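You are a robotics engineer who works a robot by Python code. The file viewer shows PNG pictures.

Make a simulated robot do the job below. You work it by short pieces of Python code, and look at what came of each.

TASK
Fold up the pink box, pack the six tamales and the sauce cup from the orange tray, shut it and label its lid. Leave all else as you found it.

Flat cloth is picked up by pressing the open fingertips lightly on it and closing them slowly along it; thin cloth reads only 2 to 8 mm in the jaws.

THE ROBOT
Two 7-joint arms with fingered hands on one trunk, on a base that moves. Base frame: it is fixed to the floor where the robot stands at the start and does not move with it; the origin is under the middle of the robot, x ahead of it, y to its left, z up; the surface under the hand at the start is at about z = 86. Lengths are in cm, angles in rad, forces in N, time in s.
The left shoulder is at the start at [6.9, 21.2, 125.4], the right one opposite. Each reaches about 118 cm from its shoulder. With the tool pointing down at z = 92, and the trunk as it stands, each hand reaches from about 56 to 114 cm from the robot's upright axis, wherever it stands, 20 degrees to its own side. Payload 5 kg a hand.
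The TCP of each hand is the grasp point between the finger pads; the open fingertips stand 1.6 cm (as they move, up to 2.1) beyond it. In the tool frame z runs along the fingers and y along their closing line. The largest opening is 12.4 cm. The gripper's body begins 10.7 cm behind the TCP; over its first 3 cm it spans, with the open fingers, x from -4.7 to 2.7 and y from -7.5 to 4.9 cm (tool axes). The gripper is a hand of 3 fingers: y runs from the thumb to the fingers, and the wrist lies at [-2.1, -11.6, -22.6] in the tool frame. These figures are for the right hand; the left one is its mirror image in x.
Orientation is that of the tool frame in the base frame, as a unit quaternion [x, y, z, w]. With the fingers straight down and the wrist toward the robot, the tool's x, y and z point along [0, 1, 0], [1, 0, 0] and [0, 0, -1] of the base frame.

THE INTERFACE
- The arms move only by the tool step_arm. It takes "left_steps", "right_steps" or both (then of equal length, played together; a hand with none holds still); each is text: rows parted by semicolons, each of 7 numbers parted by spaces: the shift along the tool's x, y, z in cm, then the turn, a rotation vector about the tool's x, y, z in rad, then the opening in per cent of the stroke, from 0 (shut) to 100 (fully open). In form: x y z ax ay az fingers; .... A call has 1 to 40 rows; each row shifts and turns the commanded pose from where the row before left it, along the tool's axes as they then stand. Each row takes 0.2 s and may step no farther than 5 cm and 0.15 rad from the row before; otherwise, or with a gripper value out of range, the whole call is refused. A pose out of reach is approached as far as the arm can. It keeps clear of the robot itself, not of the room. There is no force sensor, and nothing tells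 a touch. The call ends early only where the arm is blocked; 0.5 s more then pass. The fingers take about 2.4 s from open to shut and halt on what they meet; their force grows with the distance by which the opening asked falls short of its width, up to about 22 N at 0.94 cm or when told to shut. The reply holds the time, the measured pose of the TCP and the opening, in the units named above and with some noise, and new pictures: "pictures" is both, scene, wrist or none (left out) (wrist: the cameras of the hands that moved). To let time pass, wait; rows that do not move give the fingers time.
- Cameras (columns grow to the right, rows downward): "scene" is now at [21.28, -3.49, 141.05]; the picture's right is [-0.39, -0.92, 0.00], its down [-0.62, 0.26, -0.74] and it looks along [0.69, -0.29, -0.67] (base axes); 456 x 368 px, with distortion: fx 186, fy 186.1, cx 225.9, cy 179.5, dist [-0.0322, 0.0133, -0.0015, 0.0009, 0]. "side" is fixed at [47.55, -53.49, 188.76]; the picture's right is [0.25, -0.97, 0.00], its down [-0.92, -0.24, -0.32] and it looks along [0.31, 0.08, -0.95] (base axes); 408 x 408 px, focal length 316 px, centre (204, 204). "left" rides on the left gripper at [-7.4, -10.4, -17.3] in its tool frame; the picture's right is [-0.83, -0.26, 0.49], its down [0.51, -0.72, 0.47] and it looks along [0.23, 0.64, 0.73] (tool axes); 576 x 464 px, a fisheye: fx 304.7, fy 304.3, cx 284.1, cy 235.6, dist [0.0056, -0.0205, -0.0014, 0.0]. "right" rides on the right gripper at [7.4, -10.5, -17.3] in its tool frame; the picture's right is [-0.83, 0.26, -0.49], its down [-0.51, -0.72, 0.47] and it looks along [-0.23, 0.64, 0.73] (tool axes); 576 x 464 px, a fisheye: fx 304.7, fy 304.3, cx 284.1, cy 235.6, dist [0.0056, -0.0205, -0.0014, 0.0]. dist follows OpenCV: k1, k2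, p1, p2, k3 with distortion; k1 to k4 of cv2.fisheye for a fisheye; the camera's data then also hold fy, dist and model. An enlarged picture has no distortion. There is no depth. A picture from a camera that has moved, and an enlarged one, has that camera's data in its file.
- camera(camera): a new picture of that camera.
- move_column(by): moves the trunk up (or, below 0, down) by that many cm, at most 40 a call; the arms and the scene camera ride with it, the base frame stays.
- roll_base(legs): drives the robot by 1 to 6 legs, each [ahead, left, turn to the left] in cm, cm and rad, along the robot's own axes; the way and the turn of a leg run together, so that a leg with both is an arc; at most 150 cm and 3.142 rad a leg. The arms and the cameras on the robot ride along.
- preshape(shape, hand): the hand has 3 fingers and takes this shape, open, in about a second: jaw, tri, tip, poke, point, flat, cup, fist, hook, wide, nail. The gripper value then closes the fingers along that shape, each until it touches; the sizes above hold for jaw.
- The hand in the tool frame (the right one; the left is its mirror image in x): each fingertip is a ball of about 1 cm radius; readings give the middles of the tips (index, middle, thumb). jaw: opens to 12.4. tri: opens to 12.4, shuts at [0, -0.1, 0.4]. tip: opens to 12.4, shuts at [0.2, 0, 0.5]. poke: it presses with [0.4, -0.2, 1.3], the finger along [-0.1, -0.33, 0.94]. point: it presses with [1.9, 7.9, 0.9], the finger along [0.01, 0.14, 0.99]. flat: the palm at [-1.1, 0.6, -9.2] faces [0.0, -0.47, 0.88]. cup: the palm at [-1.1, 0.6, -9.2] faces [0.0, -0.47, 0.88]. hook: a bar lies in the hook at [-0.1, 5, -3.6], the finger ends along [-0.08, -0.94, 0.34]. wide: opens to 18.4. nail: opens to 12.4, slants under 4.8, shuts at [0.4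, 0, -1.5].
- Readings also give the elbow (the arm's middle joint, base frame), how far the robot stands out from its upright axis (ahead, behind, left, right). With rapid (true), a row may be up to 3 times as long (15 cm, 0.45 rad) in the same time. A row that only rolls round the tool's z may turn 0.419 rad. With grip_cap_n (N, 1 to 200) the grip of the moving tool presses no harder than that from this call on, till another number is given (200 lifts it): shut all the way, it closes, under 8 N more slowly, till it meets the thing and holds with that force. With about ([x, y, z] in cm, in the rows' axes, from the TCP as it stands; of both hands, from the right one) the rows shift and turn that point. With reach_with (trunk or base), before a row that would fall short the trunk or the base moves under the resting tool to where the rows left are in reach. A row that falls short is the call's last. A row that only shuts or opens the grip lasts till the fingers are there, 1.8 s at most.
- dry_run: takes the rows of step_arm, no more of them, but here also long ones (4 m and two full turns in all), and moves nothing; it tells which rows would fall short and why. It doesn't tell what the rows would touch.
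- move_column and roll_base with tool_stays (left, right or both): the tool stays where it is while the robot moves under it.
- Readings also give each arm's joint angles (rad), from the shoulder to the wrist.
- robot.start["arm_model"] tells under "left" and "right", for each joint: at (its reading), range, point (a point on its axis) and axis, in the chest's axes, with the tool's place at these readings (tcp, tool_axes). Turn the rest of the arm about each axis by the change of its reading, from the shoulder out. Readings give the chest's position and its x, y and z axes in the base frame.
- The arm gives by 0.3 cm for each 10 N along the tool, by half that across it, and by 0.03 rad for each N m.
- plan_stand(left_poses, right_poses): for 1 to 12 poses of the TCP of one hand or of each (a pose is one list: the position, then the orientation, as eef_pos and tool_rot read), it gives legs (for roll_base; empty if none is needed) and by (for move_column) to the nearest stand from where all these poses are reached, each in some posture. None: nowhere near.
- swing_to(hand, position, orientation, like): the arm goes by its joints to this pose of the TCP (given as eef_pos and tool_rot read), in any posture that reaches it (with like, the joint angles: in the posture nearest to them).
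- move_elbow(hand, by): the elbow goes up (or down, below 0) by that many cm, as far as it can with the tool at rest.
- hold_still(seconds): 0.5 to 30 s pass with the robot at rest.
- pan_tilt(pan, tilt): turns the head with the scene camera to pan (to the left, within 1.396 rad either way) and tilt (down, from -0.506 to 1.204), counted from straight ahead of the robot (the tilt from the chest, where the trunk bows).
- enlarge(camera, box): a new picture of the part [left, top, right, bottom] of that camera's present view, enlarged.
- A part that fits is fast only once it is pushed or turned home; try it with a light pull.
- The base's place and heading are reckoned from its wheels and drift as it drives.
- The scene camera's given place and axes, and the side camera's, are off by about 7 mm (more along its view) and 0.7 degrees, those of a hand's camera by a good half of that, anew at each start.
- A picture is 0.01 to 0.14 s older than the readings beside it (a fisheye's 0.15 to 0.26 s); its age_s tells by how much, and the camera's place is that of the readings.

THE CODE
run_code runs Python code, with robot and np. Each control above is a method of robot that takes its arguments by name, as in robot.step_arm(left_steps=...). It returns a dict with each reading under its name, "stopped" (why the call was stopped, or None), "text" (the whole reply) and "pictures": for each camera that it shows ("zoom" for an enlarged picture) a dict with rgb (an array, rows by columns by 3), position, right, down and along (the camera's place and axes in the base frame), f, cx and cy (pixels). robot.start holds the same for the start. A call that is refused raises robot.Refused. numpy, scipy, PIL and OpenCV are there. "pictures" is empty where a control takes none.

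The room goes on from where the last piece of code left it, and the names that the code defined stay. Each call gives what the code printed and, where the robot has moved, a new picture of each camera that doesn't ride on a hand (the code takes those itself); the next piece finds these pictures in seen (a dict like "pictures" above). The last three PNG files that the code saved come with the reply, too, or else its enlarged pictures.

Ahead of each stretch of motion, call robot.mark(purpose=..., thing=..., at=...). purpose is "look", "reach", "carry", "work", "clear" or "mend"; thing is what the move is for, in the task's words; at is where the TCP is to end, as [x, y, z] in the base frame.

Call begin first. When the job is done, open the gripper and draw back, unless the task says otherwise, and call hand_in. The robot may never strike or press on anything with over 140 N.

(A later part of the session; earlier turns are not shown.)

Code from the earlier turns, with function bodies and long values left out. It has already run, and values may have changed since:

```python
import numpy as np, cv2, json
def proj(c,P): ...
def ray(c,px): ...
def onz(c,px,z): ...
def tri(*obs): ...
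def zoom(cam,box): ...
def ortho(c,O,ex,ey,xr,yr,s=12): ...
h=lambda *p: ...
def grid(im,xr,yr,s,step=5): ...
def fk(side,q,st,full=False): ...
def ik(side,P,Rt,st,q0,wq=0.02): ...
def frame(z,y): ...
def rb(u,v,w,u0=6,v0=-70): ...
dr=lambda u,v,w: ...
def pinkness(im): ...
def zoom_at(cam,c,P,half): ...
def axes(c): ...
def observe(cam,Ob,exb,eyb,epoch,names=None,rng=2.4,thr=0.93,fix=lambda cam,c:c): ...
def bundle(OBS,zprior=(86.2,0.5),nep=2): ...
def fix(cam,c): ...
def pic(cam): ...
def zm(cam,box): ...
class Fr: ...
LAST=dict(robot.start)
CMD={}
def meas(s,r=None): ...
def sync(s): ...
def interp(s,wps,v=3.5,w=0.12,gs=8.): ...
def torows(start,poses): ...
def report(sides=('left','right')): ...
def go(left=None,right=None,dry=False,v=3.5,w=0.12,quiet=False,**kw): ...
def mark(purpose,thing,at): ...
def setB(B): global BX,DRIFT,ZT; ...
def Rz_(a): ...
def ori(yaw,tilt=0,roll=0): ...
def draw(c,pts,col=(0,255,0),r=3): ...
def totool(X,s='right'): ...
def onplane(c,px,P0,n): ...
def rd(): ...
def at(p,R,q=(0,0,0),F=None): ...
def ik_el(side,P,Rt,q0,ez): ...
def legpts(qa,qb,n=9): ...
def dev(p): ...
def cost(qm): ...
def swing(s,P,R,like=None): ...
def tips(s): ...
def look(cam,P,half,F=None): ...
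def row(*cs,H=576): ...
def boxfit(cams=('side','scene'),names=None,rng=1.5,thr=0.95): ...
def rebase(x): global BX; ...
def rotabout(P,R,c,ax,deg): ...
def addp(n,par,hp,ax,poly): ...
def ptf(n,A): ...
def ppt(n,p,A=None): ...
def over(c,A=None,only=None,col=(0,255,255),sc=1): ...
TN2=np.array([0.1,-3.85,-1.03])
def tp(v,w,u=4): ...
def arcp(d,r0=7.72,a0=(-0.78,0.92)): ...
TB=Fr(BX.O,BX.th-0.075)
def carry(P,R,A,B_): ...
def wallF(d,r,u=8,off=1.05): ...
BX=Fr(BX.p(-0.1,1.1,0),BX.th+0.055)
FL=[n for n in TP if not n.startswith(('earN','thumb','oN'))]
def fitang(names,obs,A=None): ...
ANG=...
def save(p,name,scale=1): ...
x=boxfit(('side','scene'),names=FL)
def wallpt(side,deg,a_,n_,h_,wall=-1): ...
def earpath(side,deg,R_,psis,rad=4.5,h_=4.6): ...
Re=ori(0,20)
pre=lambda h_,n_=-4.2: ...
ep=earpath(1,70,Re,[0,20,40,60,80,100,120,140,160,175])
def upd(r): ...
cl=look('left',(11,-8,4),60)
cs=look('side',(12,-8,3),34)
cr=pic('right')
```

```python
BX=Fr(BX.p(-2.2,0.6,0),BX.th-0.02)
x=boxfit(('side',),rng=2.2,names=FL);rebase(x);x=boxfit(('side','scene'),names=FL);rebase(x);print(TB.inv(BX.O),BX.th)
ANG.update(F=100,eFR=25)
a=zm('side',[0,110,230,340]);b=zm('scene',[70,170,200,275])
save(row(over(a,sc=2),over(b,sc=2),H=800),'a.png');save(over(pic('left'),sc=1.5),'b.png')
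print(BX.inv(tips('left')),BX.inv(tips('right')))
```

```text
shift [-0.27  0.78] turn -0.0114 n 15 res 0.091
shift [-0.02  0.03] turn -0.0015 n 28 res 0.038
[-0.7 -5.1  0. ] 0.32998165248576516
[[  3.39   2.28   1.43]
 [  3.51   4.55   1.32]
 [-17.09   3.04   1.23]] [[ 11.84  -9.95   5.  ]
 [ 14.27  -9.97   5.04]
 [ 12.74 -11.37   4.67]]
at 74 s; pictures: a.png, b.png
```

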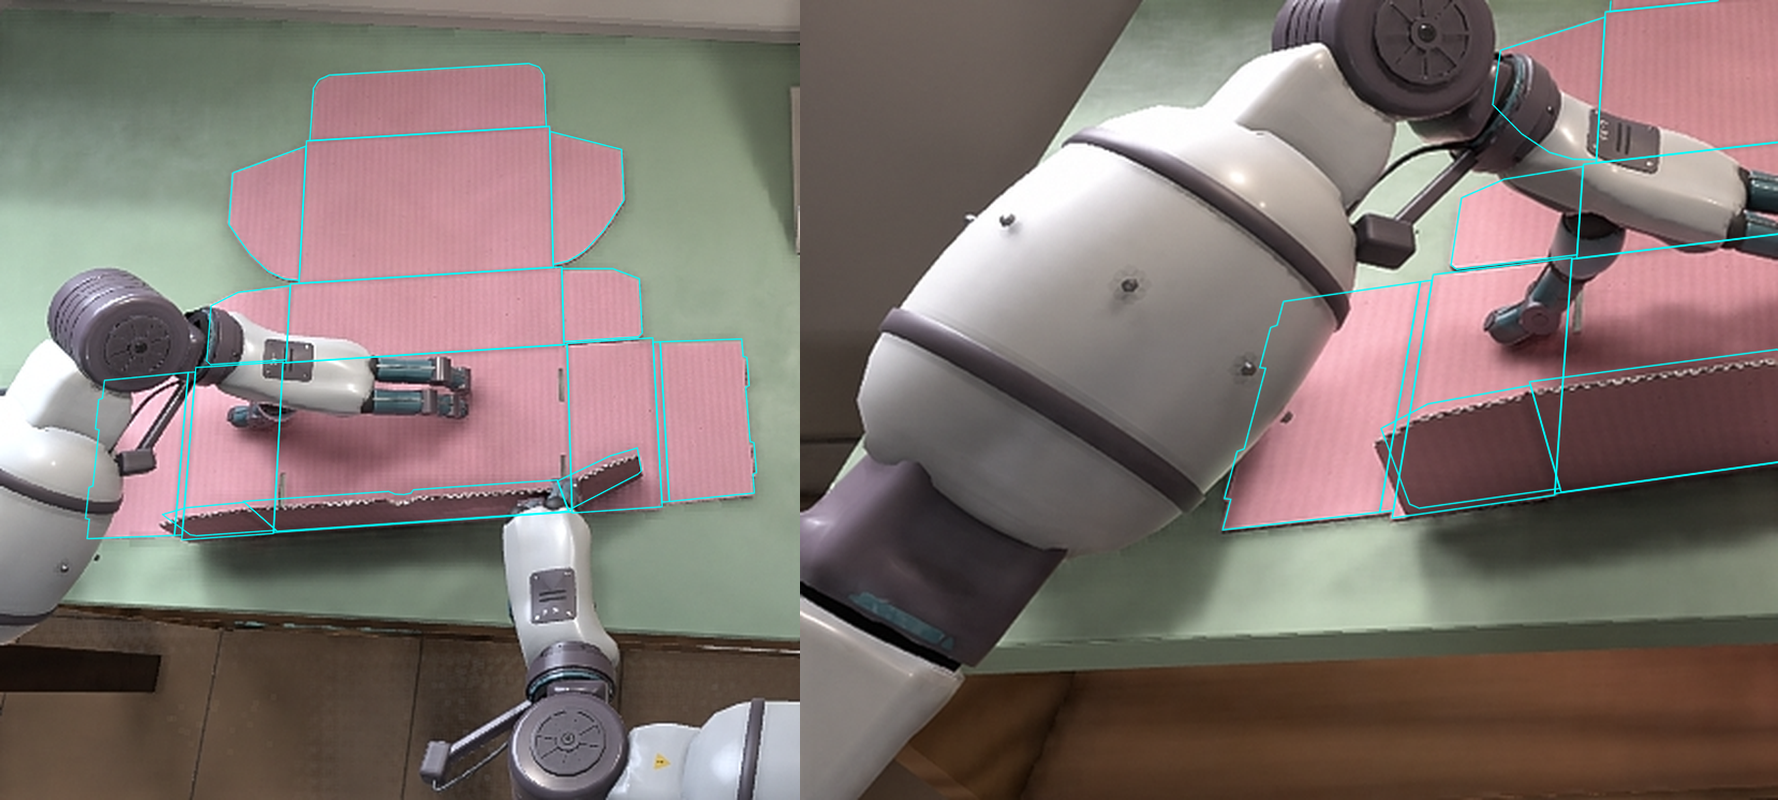

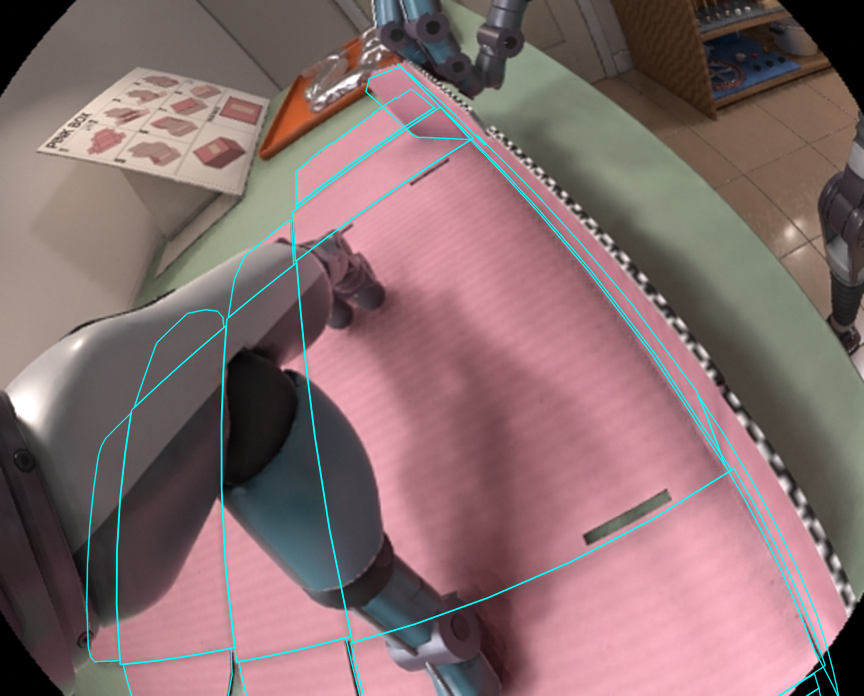

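```python
def panel_grasp(n,p,A,thumb_inside=False,updir=None,side=1):
    """TCP pose pinching panel n at flat point p; tool z along -updir (flat direction), y along the inner normal"""
    R_,t=ptf(n,A);nz=R_@[0,0,1.];up=R_@np.array([*updir,0.])
    return BX.p(ppt(n,[*p,0.1],A)),BX.F(-up,-nz if thumb_inside else nz)
ANG.update(F=66,eFR=25)
def earg(ps,h_=6.0,F=66,a_=5.7): return panel_grasp('eFR',(13.5+a_,-8.2-h_),dict(ANG,F=F,eFR=ps),updir=(0,-1))
Pg,Rg=earg(25,11.5)
Rr=[(CMD['right'][0]+BX.d(1,-3.5,2.5),None,8,2),(CMD['right'][0]+BX.d(3,-3.5,6.5),None,20,2),(Pg,Rg,40,3)]
go(right=Rr+[(*earg(25),40)]+[(*earg(p_,F=70),0) for p_ in range(35,141,15)],dry=True)
mark('mend','pink box front right ear',Pg)
go(right=Rr)
save(row(over(look('left',(14,-10,5),60),only=['F','eFR']),over(look('right',(16,-10,6),120),only=['F','eFR']),H=800),'a.png')
```

```text
35 rows: every row is in reach
right fingertips at the last pose, as now bent (base frame): [[58.9, -33.5, 92.4], [59.7, -31.3, 93.0], [60.4, -33.3, 93.1]]
right tcp [ 18.4  -10.58  11.69] err [-0.27  0.1   0.11] rot [-0.005, -0.001, 0.0] w 4.39 elbow [ 64.63 -46.86  36.46] q [ 1.13  1.13 -1.49  2.37  0.03 -0.93  1.13]
at 75 s; pictures: scene, side, a.png
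```

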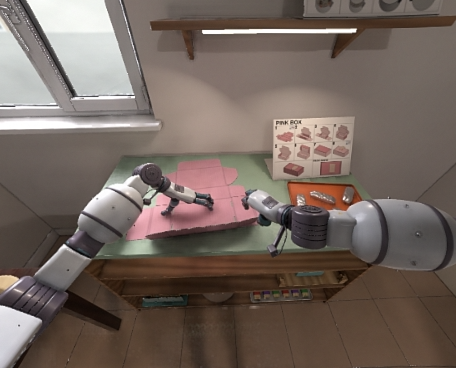

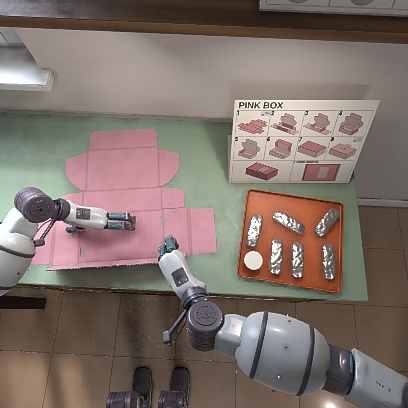

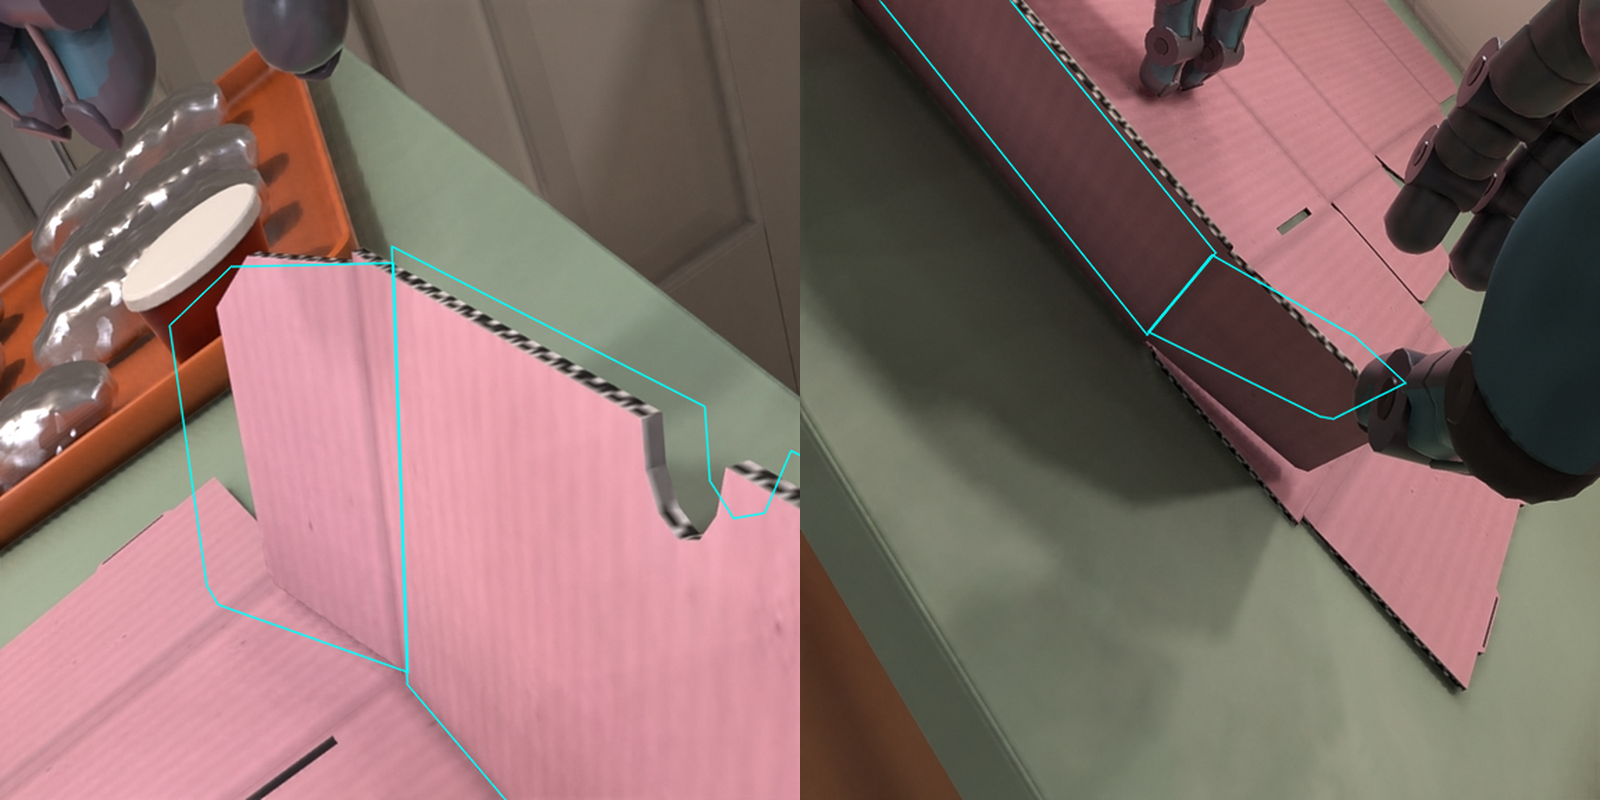

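```python
a=look('left',(14,-10,5),60);b=look('right',(16,-10,6),120);k=576/800
ANG=fitang(['F','eFR'],[('F',(13.5,-16.45),a,np.array((353,252))*k),('F',(1.05,-16.45),a,np.array((643,416))*k),('eFR',(21.2,-14.6),a,np.array((218,310))*k),('eFR',(18.6,-15.85),a,np.array((247,256))*k),('F',(13.5,-16.45),b,np.array((432,247))*k),('eFR',(20.8,-8.5),b,np.array((505,469))*k)])
cs=look('side',(6,-9,3),40);save(row(over(cs,only=['F','eFR','base']),over(look('scene',(-8,-9,4),35),only=['F','eFL','base']),H=800),'a.png')
```

```text
{'F': 71.0, 'eFR': 10.0} [ 0.07  0.12  0.14  0.1   0.05  0.19  0.18  0.24  0.05 -0.21 -0.32 -0.25]
at 75 s; pictures: a.png
```

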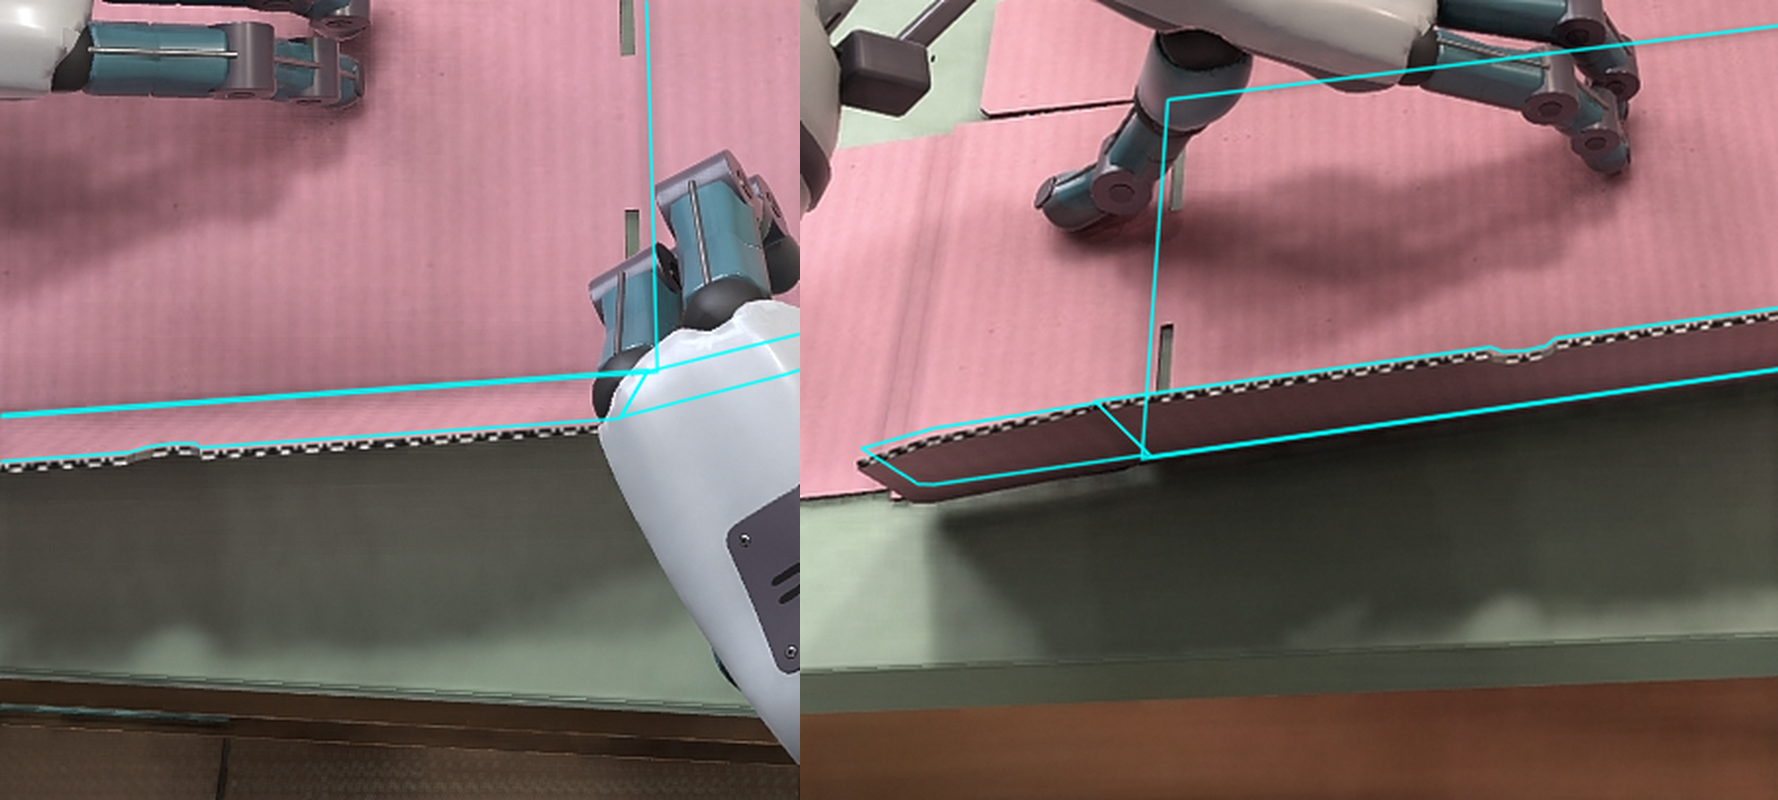

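```python
G=lambda ps,h_=5.9:earg(ps,h_,71)
mark('reach','pink box front right ear',G(10)[0])
go(right=[(*G(10,9.5),40,2),(*G(10),40,2),(None,None,0,1)],grip_cap_n=12)
print(LAST['right_fingertips'])
rot=[(*G(p_),0,1) for p_ in list(np.linspace(10,140,18))[1:]]
mark('work','pink box front right ear',rot[-1][0])
go(right=[(*G(p_),0,1) for p_ in list(np.linspace(10,140,10))[1:]],rapid=True);report(['left'])
ANG['eFR']=140
save(row(over(look('left',(12,-8,5),70),only=['F','eFR','base']),over(look('scene',(12,-8,5),35),only=['F','eFR','base']),H=800),'a.png')
```

```text
right tcp [18.99 -9.24  5.9 ] err [-0.12 -0.06 -0.1 ] rot [-0.004, 0.003, -0.001] w 0.01 elbow [ 62.13 -45.1   32.4 ] q [ 1.02  1.03 -1.45  2.27 -0.01 -1.07  1.34]
[[0.71, 0.55, 0.35], [-1.47, 0.46, 0.44], [0.01, -1.32, 0.26]]
right tcp [ 9.1  -6.61  6.92] err [-0.03  0.04  0.05] rot [-0.002, 0.007, -0.001] w 0.0 elbow [ 50.54 -25.09  47.44] q [ 1.71  0.65 -1.92  1.81  1.85 -0.96 -1.58]
left tcp [-6.49  3.07 -0.79] err [0.22 0.29 0.67] rot [0.009, -0.027, 0.004] w 18.42 elbow [-41.04 -32.62  16.96] q [ 0.79  0.53 -0.65  1.51  1.29 -1.36 -1.  ]
at 82 s; pictures: scene, side, a.png
```

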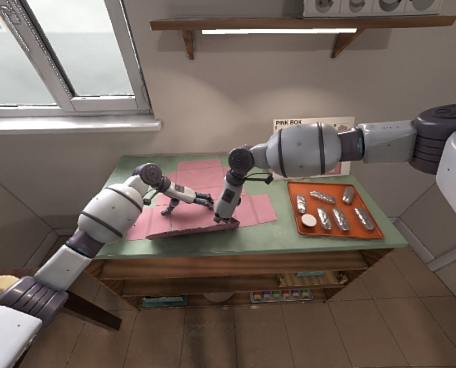

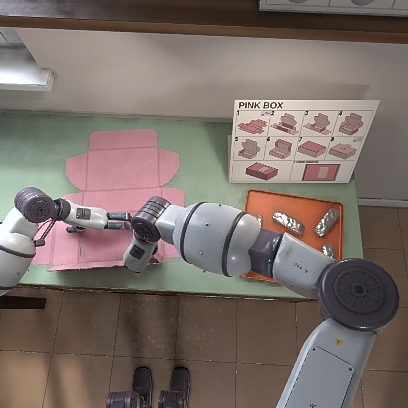

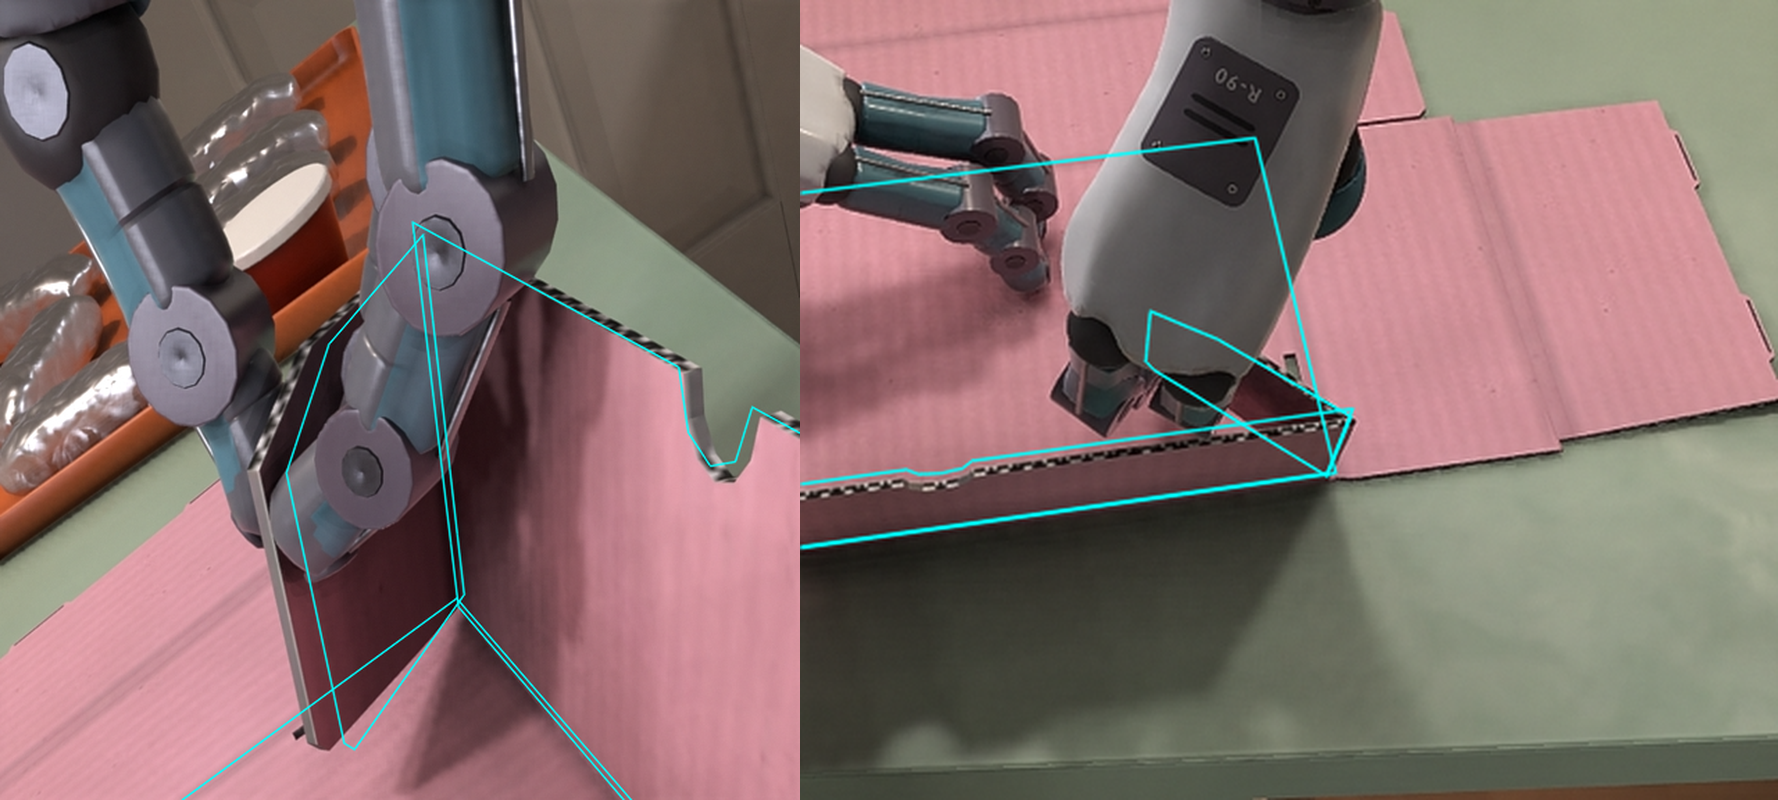

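```python
go(right=[(*G(146),0,1),(*G(152),0,1)])
a=look('left',(12,-8,5),70);i1=over(a,dict(ANG,eFR=143),only=['F','eFR'])
mark('clear','pink box front right ear',G(68,11)[0])
go(right=[(*G(p_),0,1) for p_ in np.linspace(152,72,6)[1:]],rapid=True,quiet=True)
go(right=[(None,None,18,2),(*G(68,11),30,3)])
ANG['eFR']=70
a=look('left',(12,-8,5),70)
save(row(i1,over(a,only=['F','eFR']),H=800),'a.png')
```

```text
right tcp [ 8.51 -7.63  6.76] err [ 0.04 -0.04  0.21] rot [-0.005, 0.004, -0.003] w 0.0 elbow [ 48.62 -23.87  47.77] q [ 1.72  0.59 -1.93  1.79  1.85 -1.07 -1.71]
right tcp [15.48 -6.69 12.2 ] err [-0.16  0.09 -0.02] rot [-0.006, 0.004, 0.004] w 3.57 elbow [ 63.07 -39.48  43.12] q [ 1.51  1.04 -1.7   2.13  1.02 -0.56 -0.06]
at 88 s; pictures: scene, side, a.png
```

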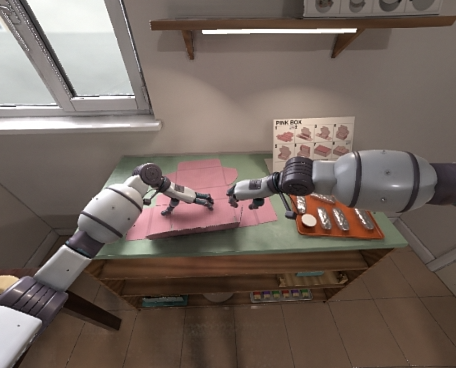

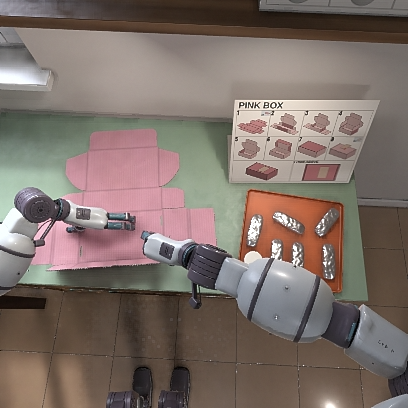

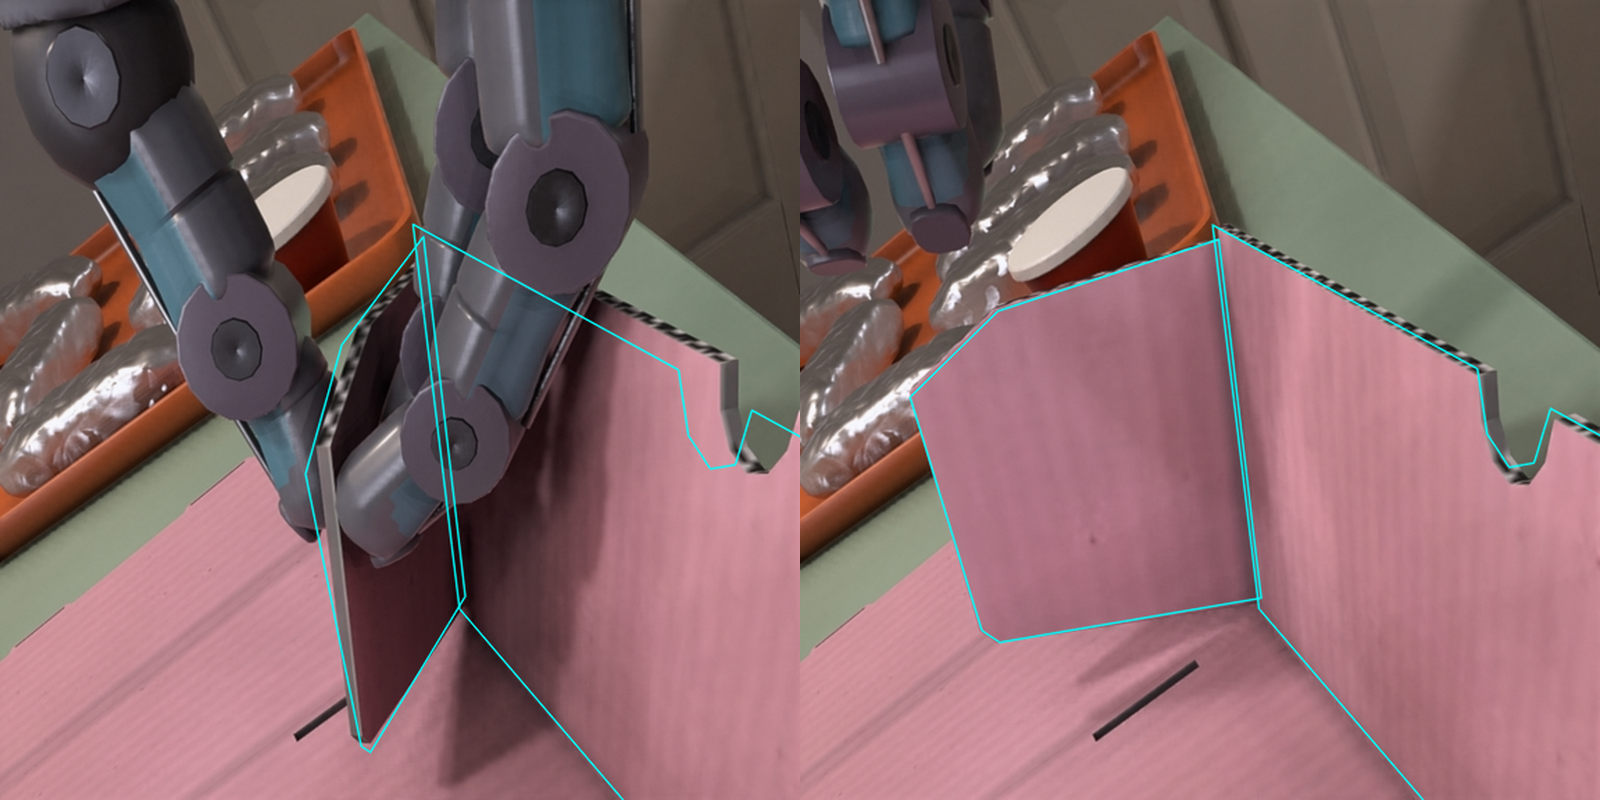

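```python
ANG.update(F=71,eFR=70,eFL=-4)
def wallg(u,h_,F): return panel_grasp('F',(u,-8.2-h_),dict(ANG,F=F),updir=(0,-1))
def GL(ps,h_=5.9,F=71): return panel_grasp('eFL',(-13.5-5.7,-8.2-h_),dict(ANG,F=F,eFL=ps),updir=(0,-1))
Rr=[(*wallg(4.5,11.5,71),35),(*wallg(4.5,4.5,71),30,3),(None,None,0,1)]
L=[(CMD['left'][0]+[0,0,11],None,100,3),(*GL(-4,12),40)]
go(right=Rr,dry=True)
go(left=L+[(*GL(-4),40)]+[(*GL(p_),0) for p_ in range(10,151,14)],dry=True)
mark('reach','pink box front wall',Rr[1][0])
go(right=Rr,grip_cap_n=200,w=0.145)
mark('reach','pink box front left ear',L[-1][0])
go(left=[(CMD['left'][0]+BX.d(-2,-2,12),None,100,3)],right=[(CMD['right'][0]-[0,0,0.25],None,0,1)])
r=upd(robot.preshape(shape='jaw',hand='left'))
go(left=L[1:],w=0.145)
x=boxfit(('side','scene'),names=FL);rebase(x)
save(row(over(look('left',(-17,-10,5),110),only=['F','eFL','base']),over(look('scene',(-25,-8,5),45),only=['F','eFL','base','iL']),H=800),'a.png')
```

```text
14 rows: every row is in reach
right fingertips at the last pose, as now bent (base frame): [[57.9, -28.0, 90.9], [58.6, -30.2, 90.9], [53.0, -30.5, 89.2]]
54 rows: every row is in reach
left fingertips at the last pose, as now bent (base frame): [[46.2, -23.9, 91.6], [47.9, -25.5, 91.7], [59.2, -9.3, 97.4]]
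right tcp [ 4.22 -9.72  4.22] err [-0.28 -0.05 -0.13] rot [-0.002, 0.006, -0.001] w 0.02 elbow [ 49.26 -38.69  20.  ] q [ 0.89  0.64 -1.38  2.2  -0.15 -1.47  1.39]
left tcp [-8.69  0.93 10.31] err [ 0.03  0.15 -0.23] rot [-0.001, 0.003, 0.004] w 18.39 elbow [-44.43 -31.85  20.17] q [ 0.85  0.61 -0.61  1.7   1.35 -1.5  -0.83]
right tcp [ 4.22 -9.57  4.35] err [-0.28  0.09  0.25] rot [-0.001, 0.008, -0.005] w 0.02 elbow [ 49.26 -38.69  20.  ] q [ 0.89  0.64 -1.38  2.2  -0.15 -1.47  1.4 ]
left tcp [-19.13 -12.52  11.17] err [ 0.06 -0.03 -0.15] rot [0.002, -0.003, 0.004] w 5.19 elbow [-40.99 -63.99   7.15] q [ 0.    0.45 -0.15  2.48 -0.06 -1.32  0.59]
shift [-0.07 -0.03] turn -0.0008 n 38 res 0.032
at 99 s; pictures: scene, side, a.png
```

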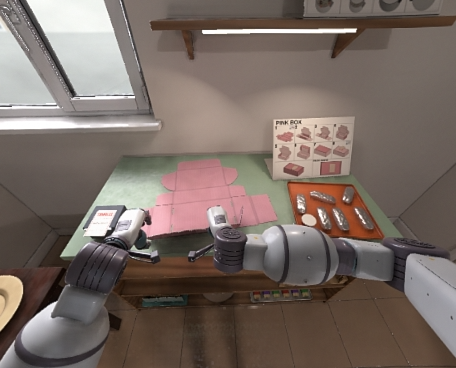

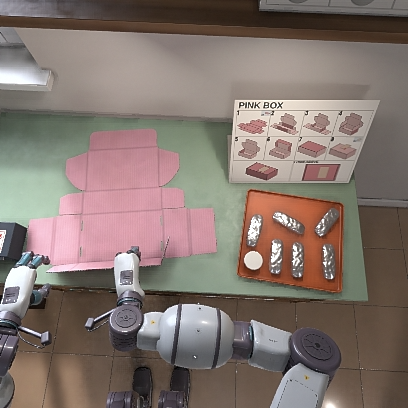

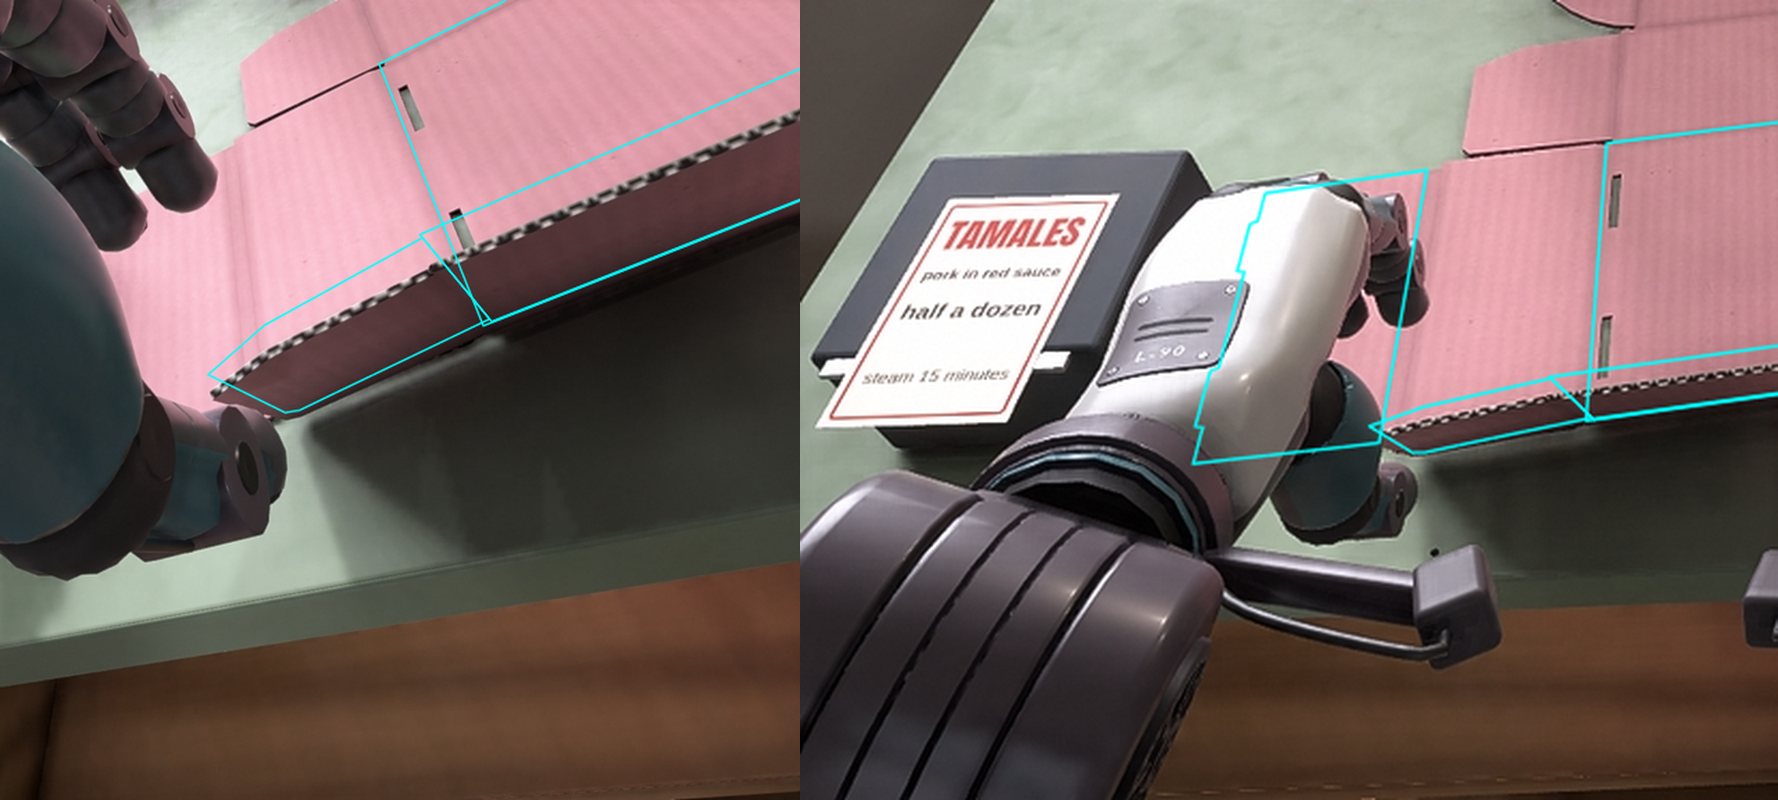

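```python
ANG['F']=67
g_=lambda ps,h_=5.9:GL(ps,h_,67.5)
mark('reach','pink box front left ear',g_(-3)[0])
go(left=[(*g_(-3),36,2),(None,None,0,1)],grip_cap_n=12)
mark('work','pink box front left ear',g_(146)[0])
go(left=[(*g_(p_),0,1) for p_ in np.linspace(-3,146,12)[1:]],rapid=True);report(['right'])
ANG['eFL']=140
save(row(over(look('right',(-12,-8,5),70),only=['F','eFL','base']),over(look('side',(-12,-8,5),35),only=['F','eFL','base']),H=800),'a.png')
```

```text
left tcp [-19.07 -10.6    5.22] err [ 0.13  0.13 -0.22] rot [-0.001, 0.003, -0.001] w 0.09 elbow [-40.16 -66.86   7.07] q [-0.07  0.43 -0.17  2.35 -0.15 -1.08  0.6 ]
left tcp [-8.87 -7.41  6.77] err [-0.09  0.1   0.  ] rot [-0.003, 0.002, 0.008] w 0.09 elbow [-50.07 -30.65  27.97] q [ 1.03  0.79 -1.06  1.93  1.41 -1.47 -1.56]
right tcp [ 4.35 -9.64  4.05] err [-0.22 -0.01 -0.05] rot [0.0, 0.003, -0.001] w 0.02 elbow [ 49.65 -38.3   20.2 ] q [ 0.9   0.65 -1.4   2.2  -0.15 -1.47  1.4 ]
at 105 s; pictures: scene, side, a.png
```

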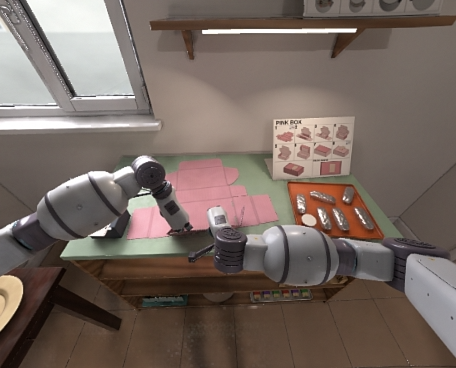

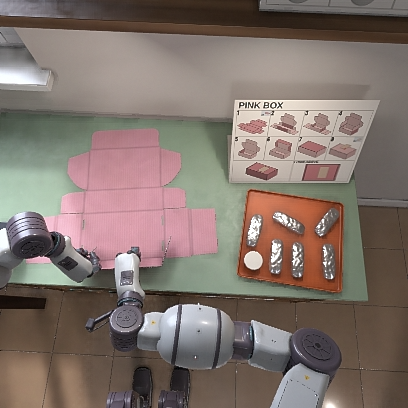

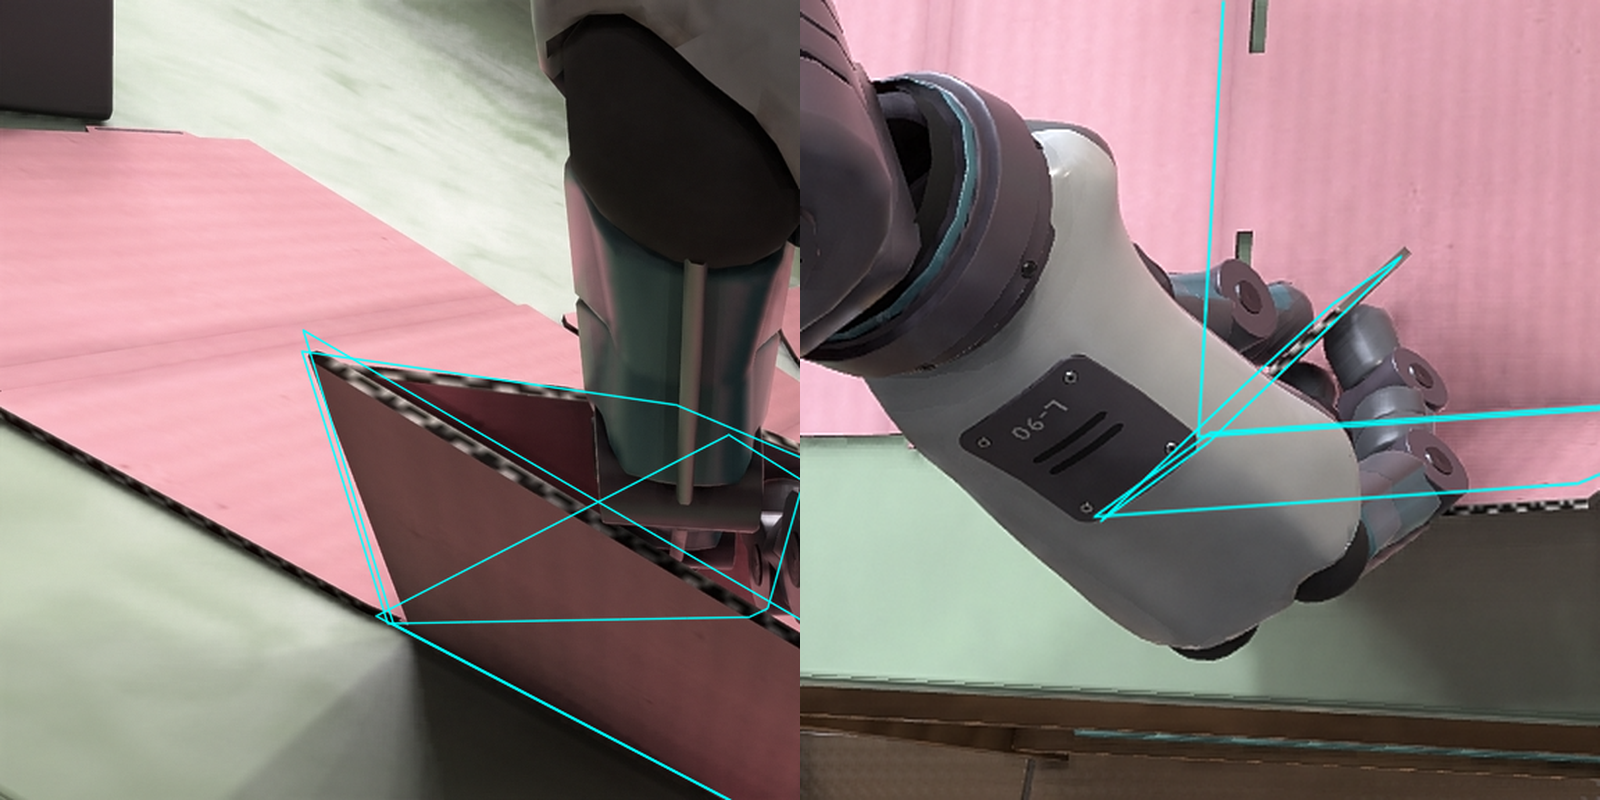

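```python
mark('clear','pink box front left ear',g_(70,11)[0])
go(left=[(*g_(p_),0,1) for p_ in np.linspace(146,72,5)[1:]],rapid=True,quiet=True)
go(left=[(None,None,18,2),(*g_(70,11.5),30,2)])
ANG['eFL']=68
OLD=BX;NEW=Fr(TB.p(3,-3,0),0.27)
Pr,Rr_=carry(CMD['right'][0],CMD['right'][1],OLD,NEW)
BX=NEW;HOLD=(Pr.copy(),Rr_.copy())
Pr,Rr_=rotabout(Pr,Rr_,BX.p(0,-8.2,0.1),BX.R[:,0],18)
L=[(BX.p(-39,13,9),ori(-95,0),100)]
Rr=[(CMD['right'][0]+[0,0,2],None,0,1),(Pr+[0,0,7.5],Rr_,0,6)]
go(left=L,right=Rr,dry=True)
mark('reach','pink box back wall',L[-1][0])
go(left=[(BX.p(-30,3,14),ori(-85,5),70)]+L,right=Rr,grip_cap_n=200)
r=upd(robot.preshape(shape='flat',hand='left'));print(r['left_fingertips'],r['left_gripper_width'])
save(row(pic('left'),pic('right'),H=700),'a.png');save(look('scene',(-10,8,3),70),'b.png',2)
```

```text
left tcp [-15.28  -7.86  12.54] err [ 0.17 -0.21 -0.23] rot [-0.002, -0.001, 0.006] w 3.34 elbow [-60.96 -46.29  29.8 ] q [ 0.58  1.1  -0.67  2.24  0.98 -0.83 -0.34]
9 rows: every row is in reach
left fingertips at the last pose, as now bent (base frame): [[67.7, 12.6, 94.5], [70.1, 13.1, 94.5], [67.5, 18.4, 94.6]]
right fingertips at the last pose, as now bent (base frame): [[56.9, -30.9, 96.9], [57.8, -34.0, 97.1], [55.9, -32.8, 96.1]]
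left tcp [-39.14  12.7    8.89] err [-0.14 -0.3  -0.11] rot [0.0, -0.0, 0.008] w 9.92 elbow [-47.6  -28.3   32.99] q [ 1.24  0.66 -0.81  0.82  1.64 -1.62 -1.62]
right tcp [  4.31 -10.77  11.  ] err [-0.27  0.03  0.03] rot [-0.004, 0.002, 0.002] w 0.02 elbow [ 50.41 -39.19  20.81] q [ 0.88  0.71 -1.43  2.3  -0.5  -1.52  1.47]
[[-1.59, 11.81, -2.97], [1.51, 12.55, -1.82], [-6.07, 6.26, -5.43]] 0.01
at 114 s; pictures: scene, side, a.png, b.png
```

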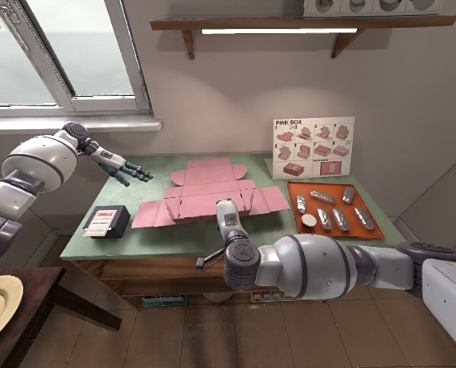

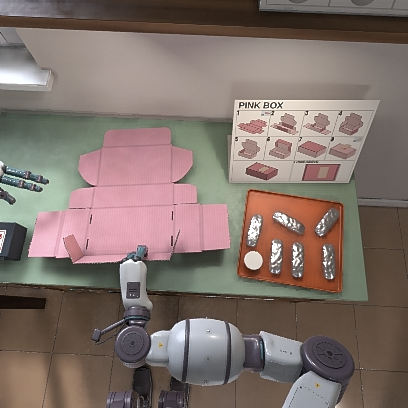

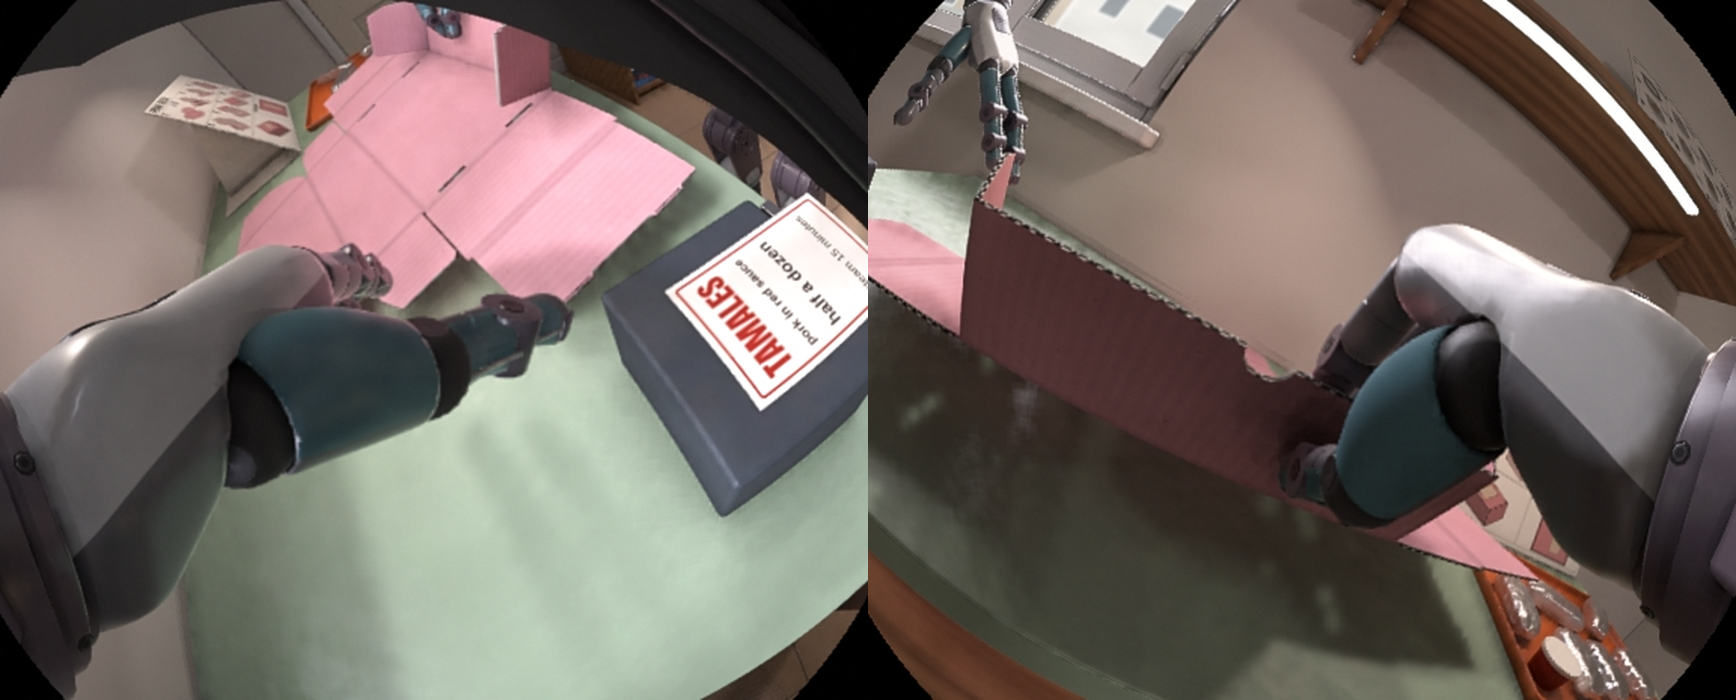

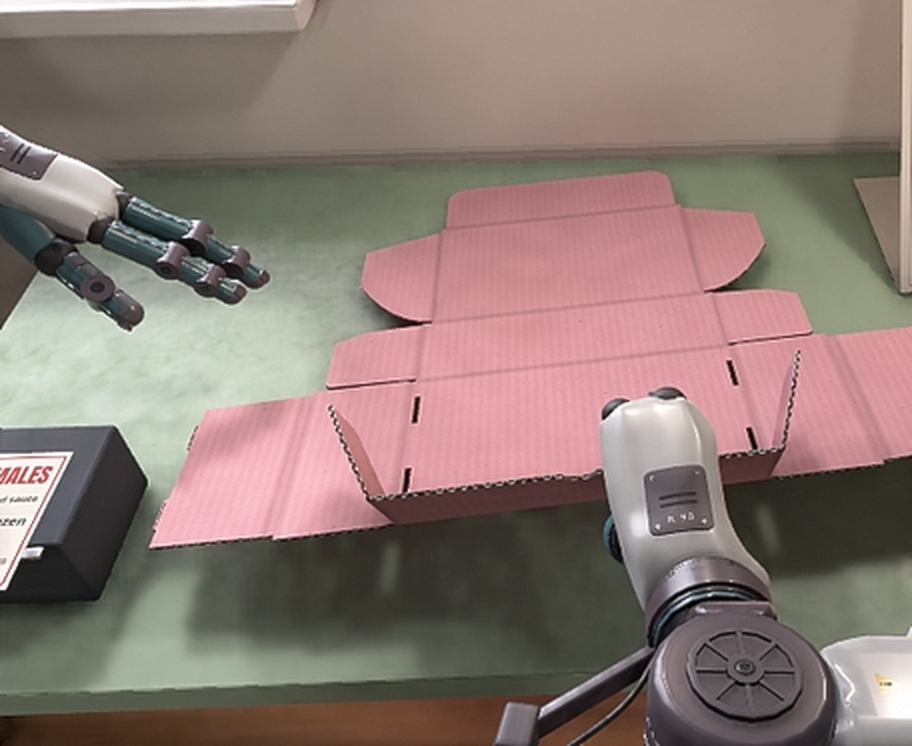

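```python
s1=look('scene',(-10,8,3),70);s2=zm('side',[20,120,180,280]);s3=zm('left',[200,60,400,260])
save(row(s2,s3,H=864),'a.png')
```

```text
at 114 s; pictures: a.png
```

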